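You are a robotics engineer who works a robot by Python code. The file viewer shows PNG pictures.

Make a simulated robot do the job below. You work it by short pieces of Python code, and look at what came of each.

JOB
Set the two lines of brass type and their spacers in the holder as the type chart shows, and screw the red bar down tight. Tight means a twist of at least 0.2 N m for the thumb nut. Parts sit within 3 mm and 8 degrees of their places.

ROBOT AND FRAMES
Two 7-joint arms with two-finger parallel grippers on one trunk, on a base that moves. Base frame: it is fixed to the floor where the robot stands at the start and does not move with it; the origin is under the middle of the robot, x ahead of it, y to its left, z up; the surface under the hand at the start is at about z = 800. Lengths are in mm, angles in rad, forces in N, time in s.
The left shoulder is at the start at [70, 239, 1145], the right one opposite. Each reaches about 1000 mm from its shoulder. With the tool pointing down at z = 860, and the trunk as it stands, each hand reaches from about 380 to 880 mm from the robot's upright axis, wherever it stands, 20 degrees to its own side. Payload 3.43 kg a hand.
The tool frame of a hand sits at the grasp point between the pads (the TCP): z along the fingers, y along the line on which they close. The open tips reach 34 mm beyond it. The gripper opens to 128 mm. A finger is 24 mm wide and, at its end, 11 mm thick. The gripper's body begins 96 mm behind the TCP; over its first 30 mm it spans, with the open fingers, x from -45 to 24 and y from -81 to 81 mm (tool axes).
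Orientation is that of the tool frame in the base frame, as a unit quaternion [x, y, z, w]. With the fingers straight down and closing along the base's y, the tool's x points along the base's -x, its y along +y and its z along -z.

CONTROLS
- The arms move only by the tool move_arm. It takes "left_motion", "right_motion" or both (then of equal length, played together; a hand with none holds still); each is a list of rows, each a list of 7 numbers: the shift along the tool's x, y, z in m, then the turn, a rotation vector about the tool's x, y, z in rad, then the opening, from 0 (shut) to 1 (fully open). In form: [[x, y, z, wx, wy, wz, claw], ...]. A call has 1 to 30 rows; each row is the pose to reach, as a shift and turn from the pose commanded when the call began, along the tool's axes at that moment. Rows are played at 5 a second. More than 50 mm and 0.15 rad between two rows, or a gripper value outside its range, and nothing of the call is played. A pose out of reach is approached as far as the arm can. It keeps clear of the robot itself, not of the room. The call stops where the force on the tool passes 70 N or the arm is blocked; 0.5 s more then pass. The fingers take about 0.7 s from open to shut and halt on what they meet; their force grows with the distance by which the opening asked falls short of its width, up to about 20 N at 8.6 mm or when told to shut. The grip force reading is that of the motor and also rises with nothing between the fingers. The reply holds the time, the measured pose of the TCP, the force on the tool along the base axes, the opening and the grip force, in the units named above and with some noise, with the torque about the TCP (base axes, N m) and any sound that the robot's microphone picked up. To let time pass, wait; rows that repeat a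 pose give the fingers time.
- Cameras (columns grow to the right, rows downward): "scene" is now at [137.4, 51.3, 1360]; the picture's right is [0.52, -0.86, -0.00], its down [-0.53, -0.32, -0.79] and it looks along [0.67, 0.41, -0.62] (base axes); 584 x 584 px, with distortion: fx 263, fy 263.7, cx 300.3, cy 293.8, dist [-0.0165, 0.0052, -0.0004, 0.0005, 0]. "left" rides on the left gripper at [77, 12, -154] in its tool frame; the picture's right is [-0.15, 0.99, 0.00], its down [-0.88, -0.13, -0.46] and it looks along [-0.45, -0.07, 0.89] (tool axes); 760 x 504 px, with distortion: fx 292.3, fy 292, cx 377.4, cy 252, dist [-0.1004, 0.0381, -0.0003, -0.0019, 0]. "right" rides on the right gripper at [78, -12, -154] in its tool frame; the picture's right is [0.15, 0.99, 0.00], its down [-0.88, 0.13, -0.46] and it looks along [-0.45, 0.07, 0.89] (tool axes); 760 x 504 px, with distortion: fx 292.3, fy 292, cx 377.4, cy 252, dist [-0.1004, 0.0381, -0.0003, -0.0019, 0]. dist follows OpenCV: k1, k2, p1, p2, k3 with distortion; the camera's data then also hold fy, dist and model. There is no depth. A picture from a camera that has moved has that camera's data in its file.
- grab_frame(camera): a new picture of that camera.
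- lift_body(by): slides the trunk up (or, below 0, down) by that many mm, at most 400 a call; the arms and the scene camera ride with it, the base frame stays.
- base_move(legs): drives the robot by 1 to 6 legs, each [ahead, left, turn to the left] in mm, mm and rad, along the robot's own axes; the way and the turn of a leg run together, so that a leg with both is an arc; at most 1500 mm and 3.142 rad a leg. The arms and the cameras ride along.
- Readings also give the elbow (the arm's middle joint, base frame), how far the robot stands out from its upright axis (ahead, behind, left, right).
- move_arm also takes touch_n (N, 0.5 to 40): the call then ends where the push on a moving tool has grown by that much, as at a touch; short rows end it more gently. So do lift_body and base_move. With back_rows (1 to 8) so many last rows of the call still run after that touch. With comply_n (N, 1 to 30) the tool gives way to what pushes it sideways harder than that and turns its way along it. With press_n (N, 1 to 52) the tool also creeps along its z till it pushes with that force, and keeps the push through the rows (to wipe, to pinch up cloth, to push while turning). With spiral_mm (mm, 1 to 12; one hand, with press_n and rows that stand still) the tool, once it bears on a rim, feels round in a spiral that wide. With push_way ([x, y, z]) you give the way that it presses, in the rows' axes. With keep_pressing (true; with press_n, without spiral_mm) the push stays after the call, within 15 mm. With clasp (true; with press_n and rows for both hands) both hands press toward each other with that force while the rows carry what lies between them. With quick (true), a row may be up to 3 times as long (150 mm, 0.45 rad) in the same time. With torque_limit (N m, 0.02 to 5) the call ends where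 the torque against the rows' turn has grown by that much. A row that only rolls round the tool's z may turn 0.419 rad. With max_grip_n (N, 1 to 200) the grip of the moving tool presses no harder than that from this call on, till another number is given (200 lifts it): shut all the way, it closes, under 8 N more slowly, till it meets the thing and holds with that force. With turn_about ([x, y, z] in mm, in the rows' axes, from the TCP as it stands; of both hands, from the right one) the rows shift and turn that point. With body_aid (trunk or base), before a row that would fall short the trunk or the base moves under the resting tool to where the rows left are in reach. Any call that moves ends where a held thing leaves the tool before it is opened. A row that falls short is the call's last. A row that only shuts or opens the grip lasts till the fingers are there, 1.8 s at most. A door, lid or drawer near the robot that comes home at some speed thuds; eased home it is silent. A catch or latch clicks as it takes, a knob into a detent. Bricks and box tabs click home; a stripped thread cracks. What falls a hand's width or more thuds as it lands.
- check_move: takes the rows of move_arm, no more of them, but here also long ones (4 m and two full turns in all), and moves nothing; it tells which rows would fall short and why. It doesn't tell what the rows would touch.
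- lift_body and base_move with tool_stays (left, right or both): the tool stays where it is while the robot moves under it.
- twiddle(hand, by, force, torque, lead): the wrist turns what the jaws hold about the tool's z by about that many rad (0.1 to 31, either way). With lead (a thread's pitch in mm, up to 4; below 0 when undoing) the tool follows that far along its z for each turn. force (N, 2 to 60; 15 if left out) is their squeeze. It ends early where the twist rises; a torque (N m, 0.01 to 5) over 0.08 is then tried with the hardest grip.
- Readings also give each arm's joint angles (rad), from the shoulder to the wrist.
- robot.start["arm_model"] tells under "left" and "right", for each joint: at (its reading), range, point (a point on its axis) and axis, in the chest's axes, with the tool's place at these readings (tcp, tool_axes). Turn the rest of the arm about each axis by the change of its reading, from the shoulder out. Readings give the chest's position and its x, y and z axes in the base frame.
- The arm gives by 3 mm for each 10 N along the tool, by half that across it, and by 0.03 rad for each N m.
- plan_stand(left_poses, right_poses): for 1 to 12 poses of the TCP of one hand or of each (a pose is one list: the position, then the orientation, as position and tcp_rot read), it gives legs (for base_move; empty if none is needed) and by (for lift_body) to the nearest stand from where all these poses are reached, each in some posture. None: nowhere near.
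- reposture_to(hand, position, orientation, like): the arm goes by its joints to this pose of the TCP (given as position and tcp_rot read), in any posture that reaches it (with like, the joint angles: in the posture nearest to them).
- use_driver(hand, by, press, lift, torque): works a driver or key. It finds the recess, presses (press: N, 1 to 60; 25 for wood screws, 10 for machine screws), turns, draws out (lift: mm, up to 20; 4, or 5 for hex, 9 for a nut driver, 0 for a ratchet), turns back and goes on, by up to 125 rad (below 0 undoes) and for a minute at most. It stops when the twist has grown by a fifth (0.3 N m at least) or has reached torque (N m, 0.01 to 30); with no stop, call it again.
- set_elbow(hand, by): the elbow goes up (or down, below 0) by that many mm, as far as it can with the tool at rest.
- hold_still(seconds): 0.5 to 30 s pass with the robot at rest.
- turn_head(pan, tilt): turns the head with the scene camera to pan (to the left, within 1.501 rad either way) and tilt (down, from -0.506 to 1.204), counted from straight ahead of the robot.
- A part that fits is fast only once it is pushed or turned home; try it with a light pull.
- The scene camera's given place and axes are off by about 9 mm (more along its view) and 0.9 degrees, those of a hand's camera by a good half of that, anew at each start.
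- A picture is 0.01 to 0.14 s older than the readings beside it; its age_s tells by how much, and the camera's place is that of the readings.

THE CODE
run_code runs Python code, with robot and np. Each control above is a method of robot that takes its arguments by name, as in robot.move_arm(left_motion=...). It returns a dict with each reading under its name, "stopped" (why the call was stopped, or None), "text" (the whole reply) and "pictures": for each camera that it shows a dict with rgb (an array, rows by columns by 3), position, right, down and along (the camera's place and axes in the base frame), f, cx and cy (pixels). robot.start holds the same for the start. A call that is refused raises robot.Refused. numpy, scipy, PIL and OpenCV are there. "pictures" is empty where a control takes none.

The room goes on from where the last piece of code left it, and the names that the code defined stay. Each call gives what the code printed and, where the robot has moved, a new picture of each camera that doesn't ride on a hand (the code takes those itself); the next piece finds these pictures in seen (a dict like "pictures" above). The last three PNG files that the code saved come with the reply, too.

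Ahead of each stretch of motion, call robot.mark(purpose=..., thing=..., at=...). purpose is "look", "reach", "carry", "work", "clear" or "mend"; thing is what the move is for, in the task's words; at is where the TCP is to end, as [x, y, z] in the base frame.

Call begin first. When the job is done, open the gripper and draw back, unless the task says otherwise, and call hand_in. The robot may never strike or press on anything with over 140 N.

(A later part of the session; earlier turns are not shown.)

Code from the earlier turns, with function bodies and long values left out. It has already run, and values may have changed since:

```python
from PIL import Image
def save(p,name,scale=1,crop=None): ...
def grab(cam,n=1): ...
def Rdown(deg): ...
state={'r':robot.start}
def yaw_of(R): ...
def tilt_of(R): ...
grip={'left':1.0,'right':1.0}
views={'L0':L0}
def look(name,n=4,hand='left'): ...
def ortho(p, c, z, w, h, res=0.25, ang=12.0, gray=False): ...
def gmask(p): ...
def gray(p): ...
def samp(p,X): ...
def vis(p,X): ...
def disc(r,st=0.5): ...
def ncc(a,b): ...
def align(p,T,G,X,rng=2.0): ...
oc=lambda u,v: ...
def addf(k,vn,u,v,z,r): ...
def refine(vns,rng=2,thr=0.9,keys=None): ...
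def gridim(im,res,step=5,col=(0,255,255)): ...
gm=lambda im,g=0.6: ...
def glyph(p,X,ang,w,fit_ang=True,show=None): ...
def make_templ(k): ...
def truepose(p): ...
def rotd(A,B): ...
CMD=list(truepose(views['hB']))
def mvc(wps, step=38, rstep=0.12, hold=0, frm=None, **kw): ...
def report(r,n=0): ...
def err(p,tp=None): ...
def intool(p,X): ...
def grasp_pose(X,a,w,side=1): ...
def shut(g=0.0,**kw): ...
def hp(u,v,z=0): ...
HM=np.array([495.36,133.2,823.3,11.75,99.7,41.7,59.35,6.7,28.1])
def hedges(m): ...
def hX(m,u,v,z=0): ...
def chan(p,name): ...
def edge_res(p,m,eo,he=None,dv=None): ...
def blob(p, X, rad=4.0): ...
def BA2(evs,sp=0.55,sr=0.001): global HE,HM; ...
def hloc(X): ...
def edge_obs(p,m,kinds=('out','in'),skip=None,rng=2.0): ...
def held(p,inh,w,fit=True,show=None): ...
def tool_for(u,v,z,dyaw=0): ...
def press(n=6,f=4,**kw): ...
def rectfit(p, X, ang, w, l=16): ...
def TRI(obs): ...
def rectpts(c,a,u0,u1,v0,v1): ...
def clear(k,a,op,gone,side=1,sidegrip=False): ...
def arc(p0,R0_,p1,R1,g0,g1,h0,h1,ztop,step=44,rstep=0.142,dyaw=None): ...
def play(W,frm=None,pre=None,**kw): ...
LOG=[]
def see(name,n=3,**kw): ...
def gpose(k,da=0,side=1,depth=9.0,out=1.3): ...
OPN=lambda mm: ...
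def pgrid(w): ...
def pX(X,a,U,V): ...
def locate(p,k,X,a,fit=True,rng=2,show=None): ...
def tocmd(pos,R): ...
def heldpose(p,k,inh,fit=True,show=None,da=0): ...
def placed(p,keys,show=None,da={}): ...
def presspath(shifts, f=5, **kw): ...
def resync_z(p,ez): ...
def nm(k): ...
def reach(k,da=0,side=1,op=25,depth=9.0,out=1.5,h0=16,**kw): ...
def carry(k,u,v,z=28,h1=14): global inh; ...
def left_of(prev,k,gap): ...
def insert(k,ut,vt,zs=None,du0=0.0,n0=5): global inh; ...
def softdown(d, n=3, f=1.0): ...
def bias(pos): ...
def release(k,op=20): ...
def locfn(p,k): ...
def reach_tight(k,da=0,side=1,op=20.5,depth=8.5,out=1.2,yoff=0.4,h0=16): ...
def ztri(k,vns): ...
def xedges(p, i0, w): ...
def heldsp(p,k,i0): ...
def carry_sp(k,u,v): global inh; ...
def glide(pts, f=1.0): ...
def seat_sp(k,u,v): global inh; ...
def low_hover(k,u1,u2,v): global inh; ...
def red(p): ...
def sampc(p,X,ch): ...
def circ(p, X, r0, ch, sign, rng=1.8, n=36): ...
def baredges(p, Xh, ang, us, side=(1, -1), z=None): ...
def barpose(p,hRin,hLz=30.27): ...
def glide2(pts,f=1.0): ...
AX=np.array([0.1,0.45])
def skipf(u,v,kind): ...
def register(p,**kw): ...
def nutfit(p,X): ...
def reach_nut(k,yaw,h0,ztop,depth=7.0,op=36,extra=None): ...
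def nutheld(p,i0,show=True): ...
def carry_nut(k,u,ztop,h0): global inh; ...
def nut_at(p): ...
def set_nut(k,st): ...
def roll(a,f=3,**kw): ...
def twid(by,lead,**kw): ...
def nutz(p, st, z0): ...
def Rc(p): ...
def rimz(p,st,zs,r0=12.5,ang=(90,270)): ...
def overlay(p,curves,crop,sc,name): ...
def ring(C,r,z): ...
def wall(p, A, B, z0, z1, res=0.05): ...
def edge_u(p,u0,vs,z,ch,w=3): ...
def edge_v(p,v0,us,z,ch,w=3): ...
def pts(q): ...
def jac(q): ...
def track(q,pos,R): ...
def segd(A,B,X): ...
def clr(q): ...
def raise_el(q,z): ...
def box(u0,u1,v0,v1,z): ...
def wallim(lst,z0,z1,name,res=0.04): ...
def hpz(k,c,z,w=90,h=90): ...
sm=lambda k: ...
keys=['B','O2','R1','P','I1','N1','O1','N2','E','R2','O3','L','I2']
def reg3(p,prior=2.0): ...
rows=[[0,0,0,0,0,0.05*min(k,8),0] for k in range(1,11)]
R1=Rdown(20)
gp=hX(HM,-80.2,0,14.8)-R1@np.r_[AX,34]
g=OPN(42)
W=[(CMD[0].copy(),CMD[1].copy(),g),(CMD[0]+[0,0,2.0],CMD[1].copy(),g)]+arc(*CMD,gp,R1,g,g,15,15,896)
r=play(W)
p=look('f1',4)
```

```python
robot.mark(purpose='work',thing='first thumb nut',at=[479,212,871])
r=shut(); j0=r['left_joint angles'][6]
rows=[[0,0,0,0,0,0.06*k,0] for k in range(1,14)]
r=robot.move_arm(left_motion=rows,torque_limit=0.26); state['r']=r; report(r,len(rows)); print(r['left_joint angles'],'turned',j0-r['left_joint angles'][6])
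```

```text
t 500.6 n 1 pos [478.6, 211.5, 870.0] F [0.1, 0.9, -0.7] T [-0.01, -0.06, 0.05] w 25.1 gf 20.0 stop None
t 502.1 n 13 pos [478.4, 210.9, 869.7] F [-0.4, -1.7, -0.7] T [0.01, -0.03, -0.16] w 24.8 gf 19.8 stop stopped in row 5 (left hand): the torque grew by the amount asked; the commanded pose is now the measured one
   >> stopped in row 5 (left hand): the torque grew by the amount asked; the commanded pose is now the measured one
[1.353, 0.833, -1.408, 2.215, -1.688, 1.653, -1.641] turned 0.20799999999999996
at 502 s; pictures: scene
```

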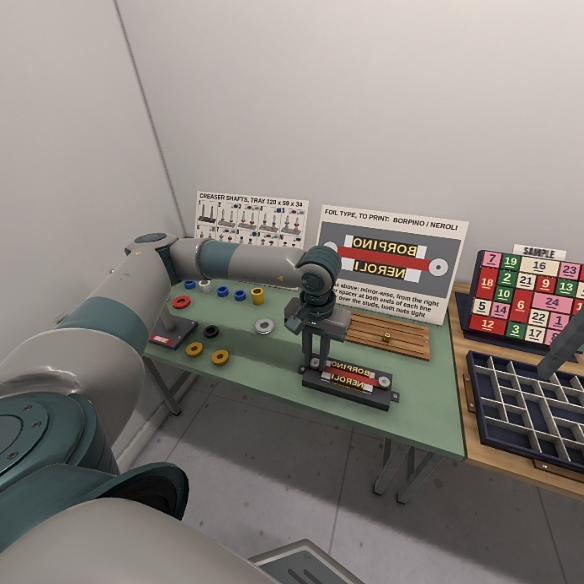

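```python
r=state['r']; q=np.array(r['left_joint angles']); Cp_=np.array(r['chest position']); CR_=np.array(r['chest axes']).T
t0,Rq,_=pts(q); c=[]
for k in np.linspace(0,1,8): q=track(q,t0+np.array([10,-25,140])*k,Rq); c.append(round(clr(q)))
print('clearance to shafts',c,np.round(pts(q)[2][3])); assert min(c)>115
g=OPN(44)
rows=[[0,0,0,0,0,0.06*k,0] for k in range(1,6)]+[[0,0,0,0,0,0.36,g],[0,0,0,0,0,0.42,g]]
r=robot.move_arm(left_motion=rows,torque_limit=0.7); state['r']=r; grip['left']=g; report(r,len(rows))
assert r['left_grip_width']>38
p=look('f2',3); reg3(p); CMD[:]=list(truepose(p))
end=CMD[0]+[10,-25,140]
robot.mark(purpose='clear',thing='type holder',at=end.round().tolist())
W=[(CMD[0]+np.array(d,float),CMD[1].copy(),gg) for d,gg in [((0,0,10),g),((0,0,28),g),((2,-5,56),0.5),((5,-12,88),0.7),((8,-19,118),0.9),((10,-24,134),1.0),((10,-25,140),1.0)]]
r=play(W); print(r['left_elbow'])
p=look('end',8); reg3(p); save(p,'g.png',2)
im=ortho(p,hX(HM,0,0,12),HM[2]+12,230,100,0.16,HM[3]); Image.fromarray(gridim(gm(im),0.16)).save('t.png')
placed(p,keys)
s_=grab('scene',6); save(s_,'h.png',5,(270,190,480,430))
```

```text
clearance to shafts [136, 145, 154, 165, 176, 187, 200, 212] [ 407.  505. 1162.]
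t 504.4 n 7 pos [480.1, 210.5, 870.7] F [-0.3, 1.1, -0.5] T [0.02, 0.0, -0.01] w 44.1 gf 0.1 stop None
   reg3 2 letters 16 edges rms/sig 0.45 [0.29, 0.51, 0.28] [-0.02, 0.0, 0.02]
t 506.1 n 7 pos [487.4, 186.8, 1010.6] F [0.0, 0.7, -0.3] T [-0.03, 0.0, 0.01] w 127.6 gf 0.2 stop None
[403.7, 509.2, 1177.4]
   reg3 11 letters 41 edges rms/sig 0.27 [-0.2, 1.5, -0.88] [-0.0, -0.0, 0.05]
   set B [40.97, 17.13] yaw -0.2 ncc 0.89
   set O2 [26.64, 17.81] yaw 1.2 ncc 0.97
   set R1 [12.53, 17.87] yaw -0.1 ncc 0.95
   set P [-0.74, 17.82] yaw -0.3 ncc 0.97
   set I1 [-11.66, 17.69] yaw -0.3 ncc 0.98
   set N1 [-23.2, 17.75] yaw 0.5 ncc 0.96
   set O1 [-37.91, 17.83] yaw 0.2 ncc 0.97
   set N2 [31.07, -17.52] yaw 0.4 ncc 0.92
   set E [17.67, -17.12] yaw -0.1 ncc 0.96
   set R2 [5.31, -17.22] yaw -0.2 ncc 0.96
   set O3 [-9.39, -17.44] yaw 1.8 ncc 0.98
   set L [-22.76, -17.03] yaw -0.6 ncc 0.97
   set I2 [-32.99, -17.03] yaw -0.2 ncc 0.98
at 506 s; pictures: scene, g.png, t.png, h.png
```

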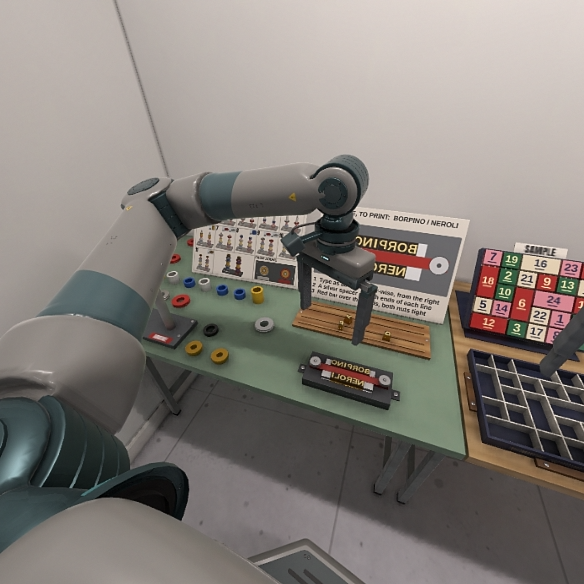

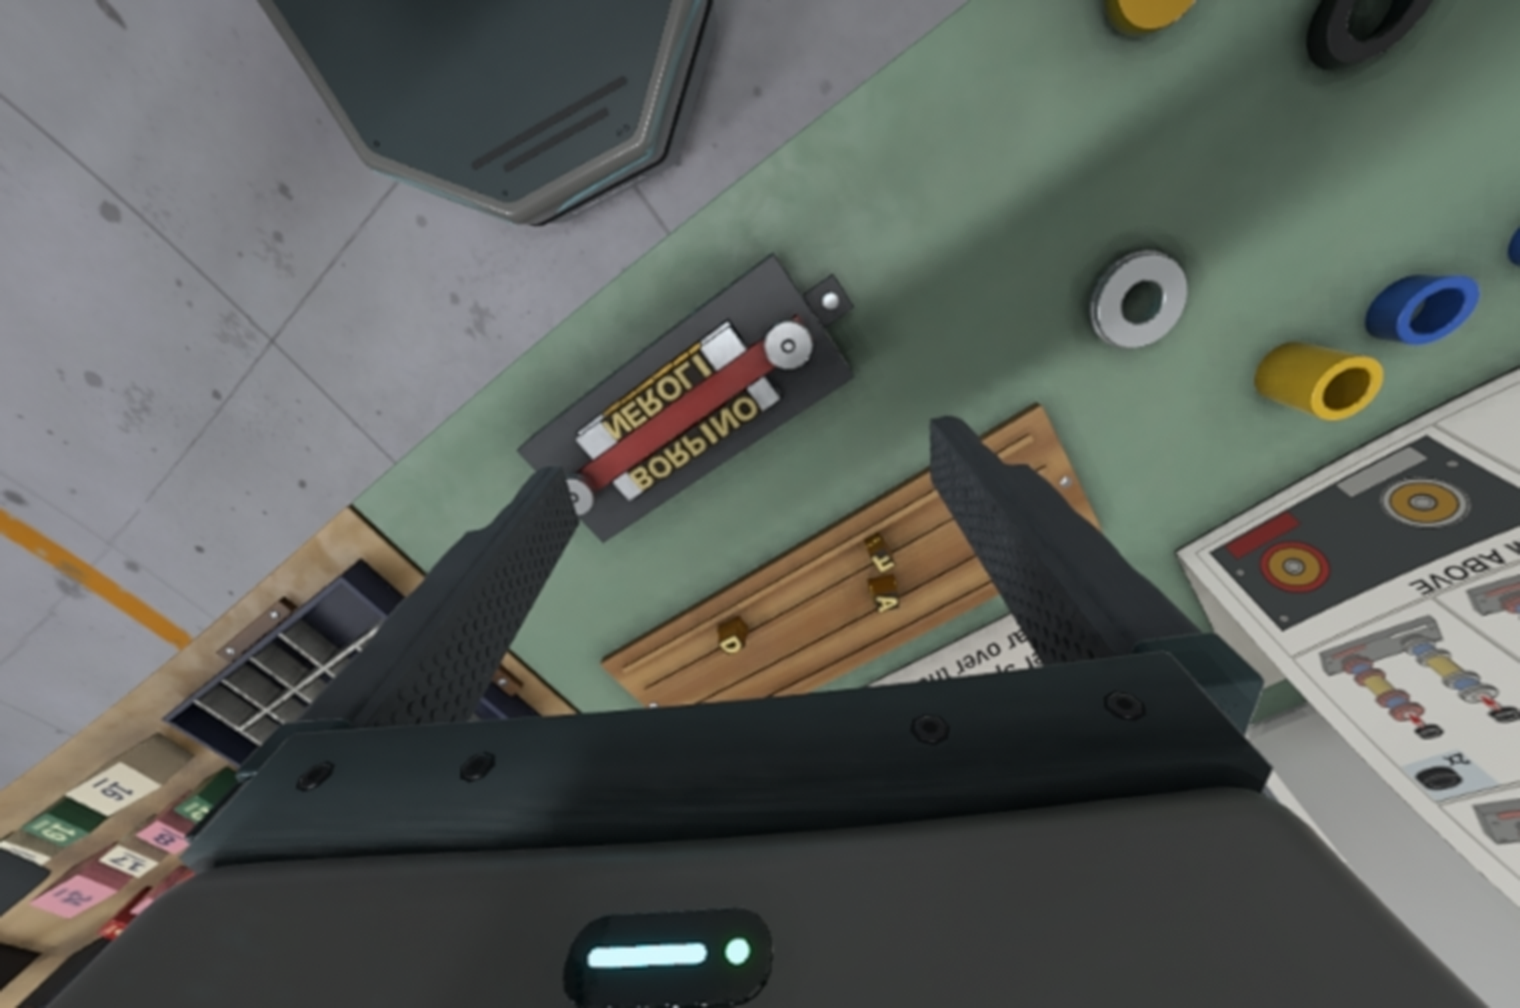

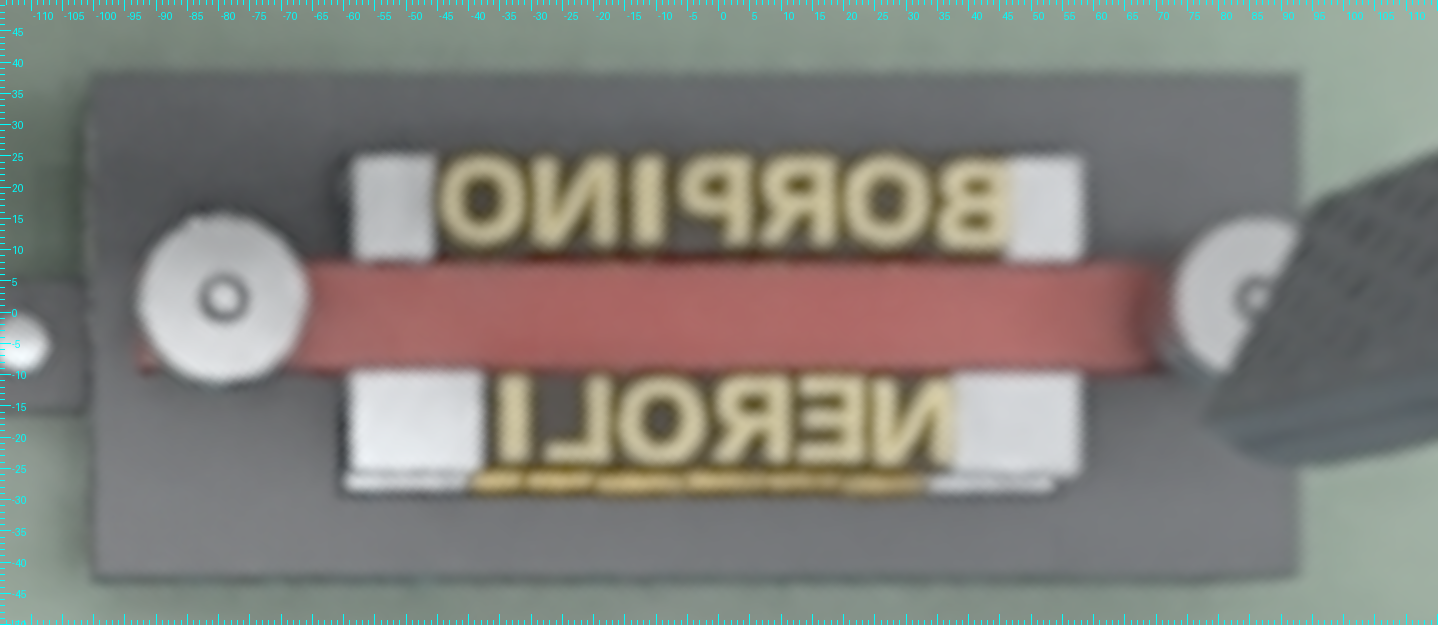

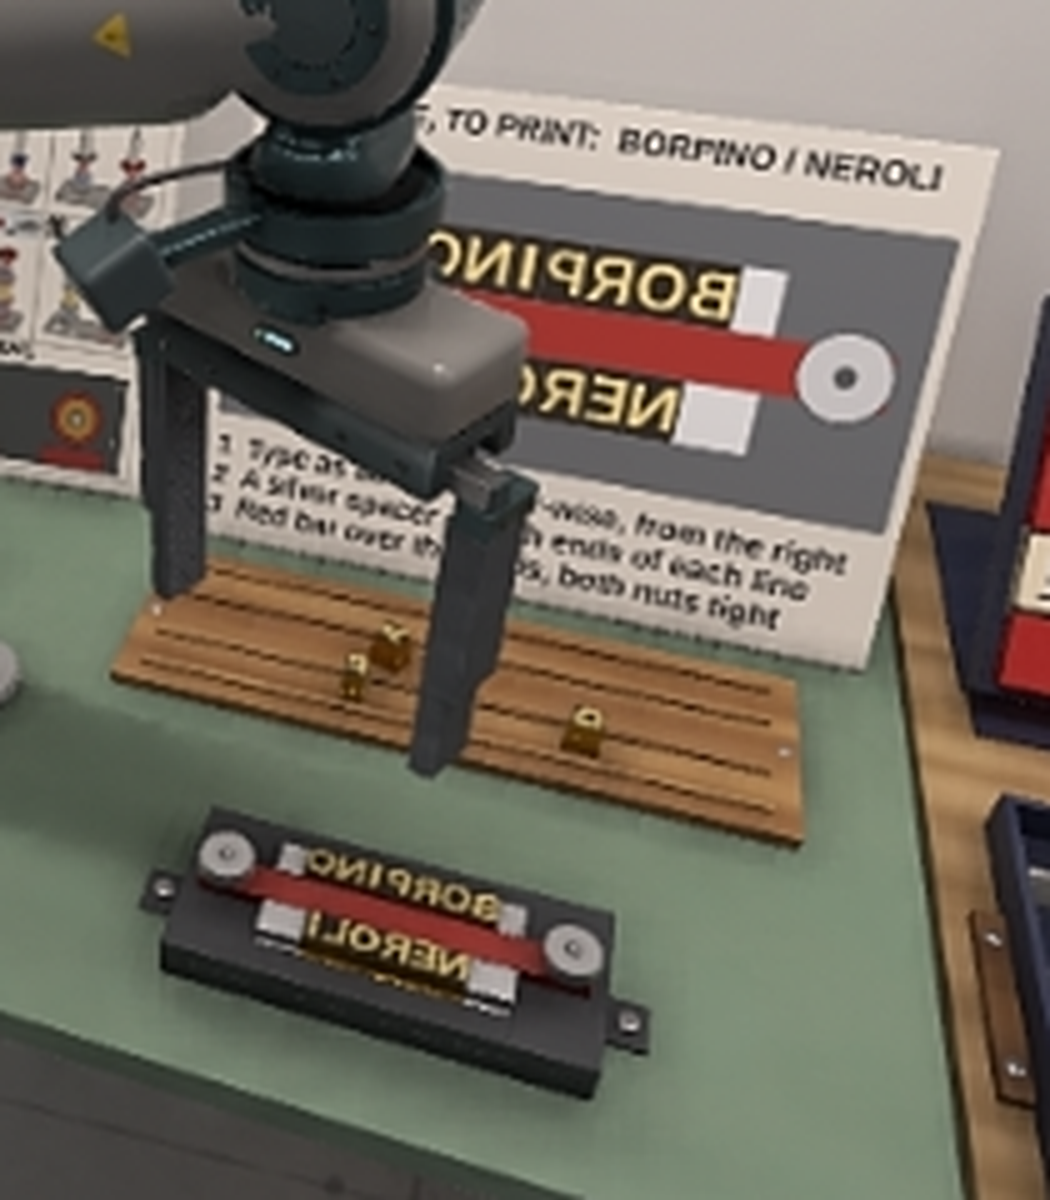

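```python
a=Image.fromarray(robot.start['pictures']['scene']['rgb']).crop((40,170,584,480)).resize((1360,775),Image.LANCZOS)
b=Image.fromarray(s_['rgb']).crop((40,170,584,480)).resize((1360,775),Image.LANCZOS)
Image.fromarray(np.concatenate([np.array(a),np.array(b)],0)).save('g.png')
```

```text
at 506 s; pictures: g.png
```

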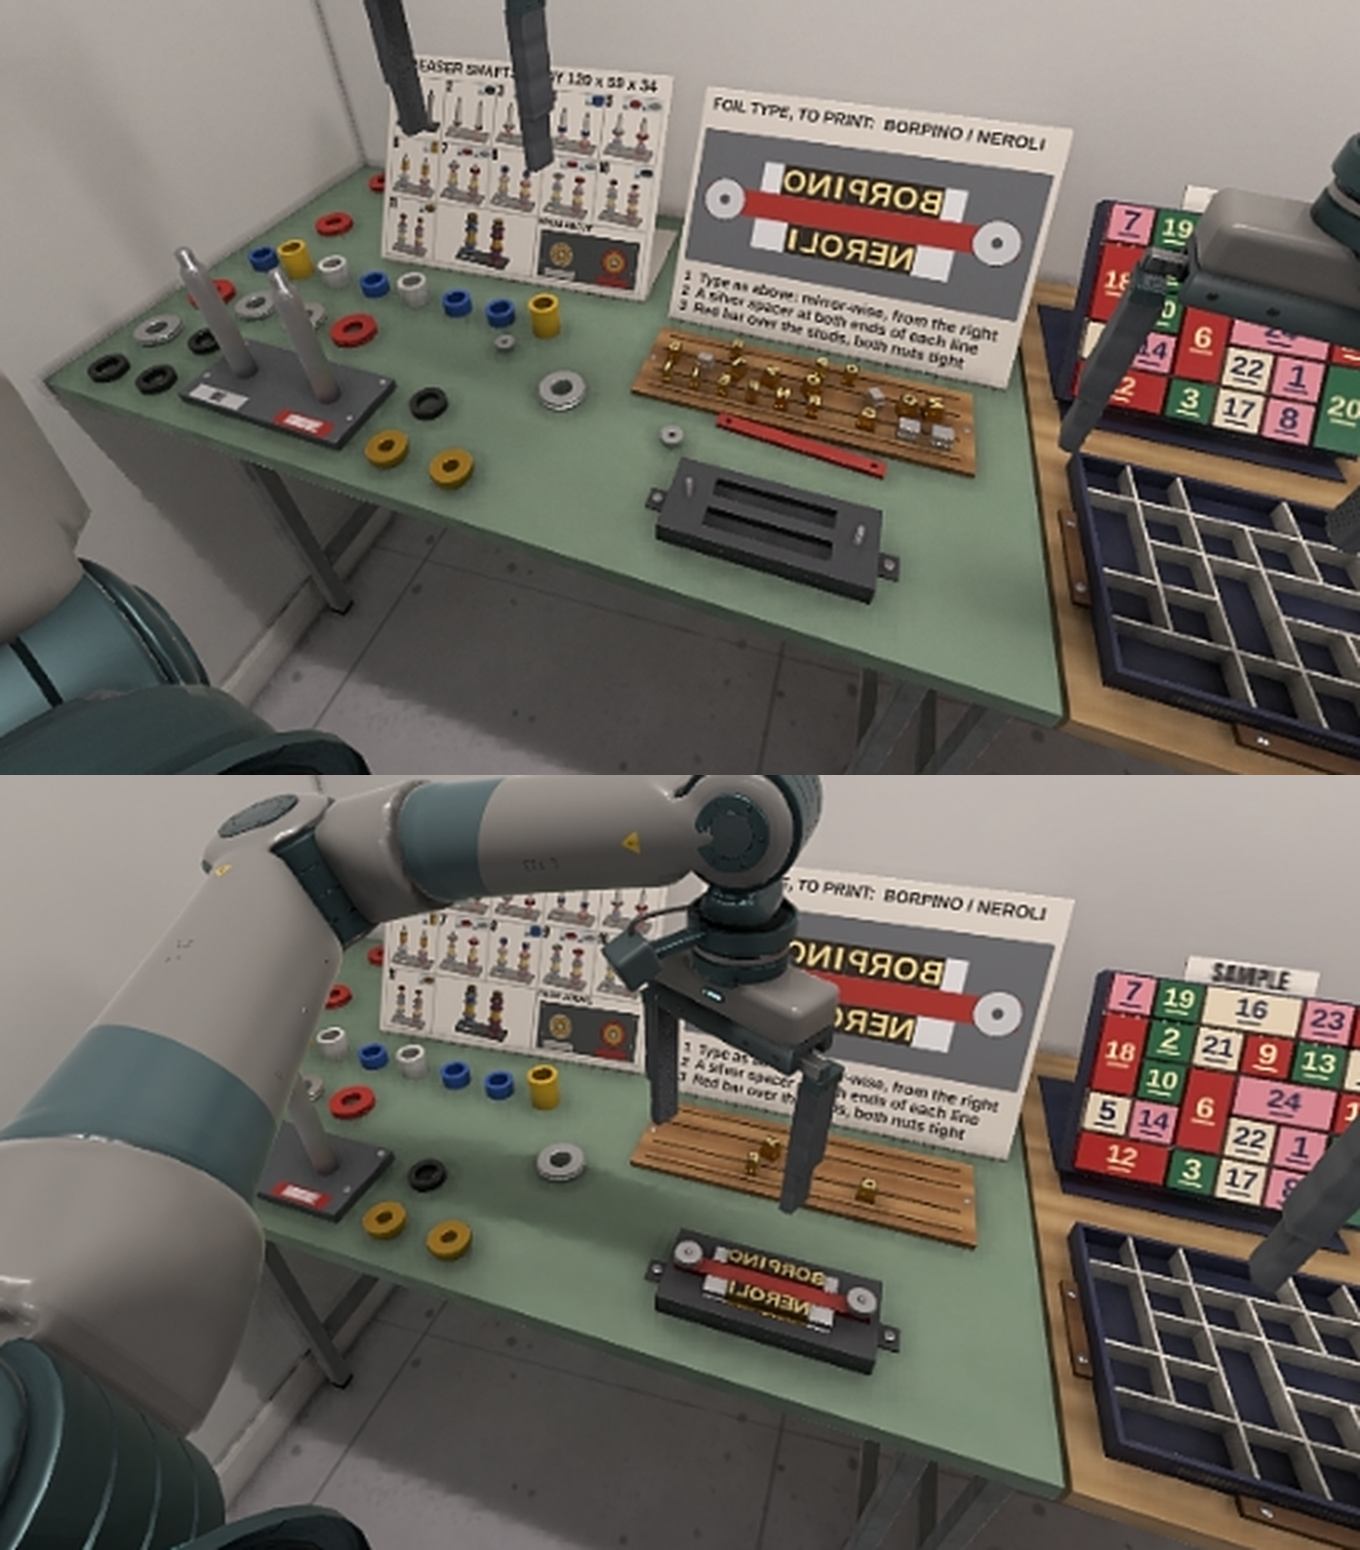

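Request:
hand_in()

```text
Handed in.
```

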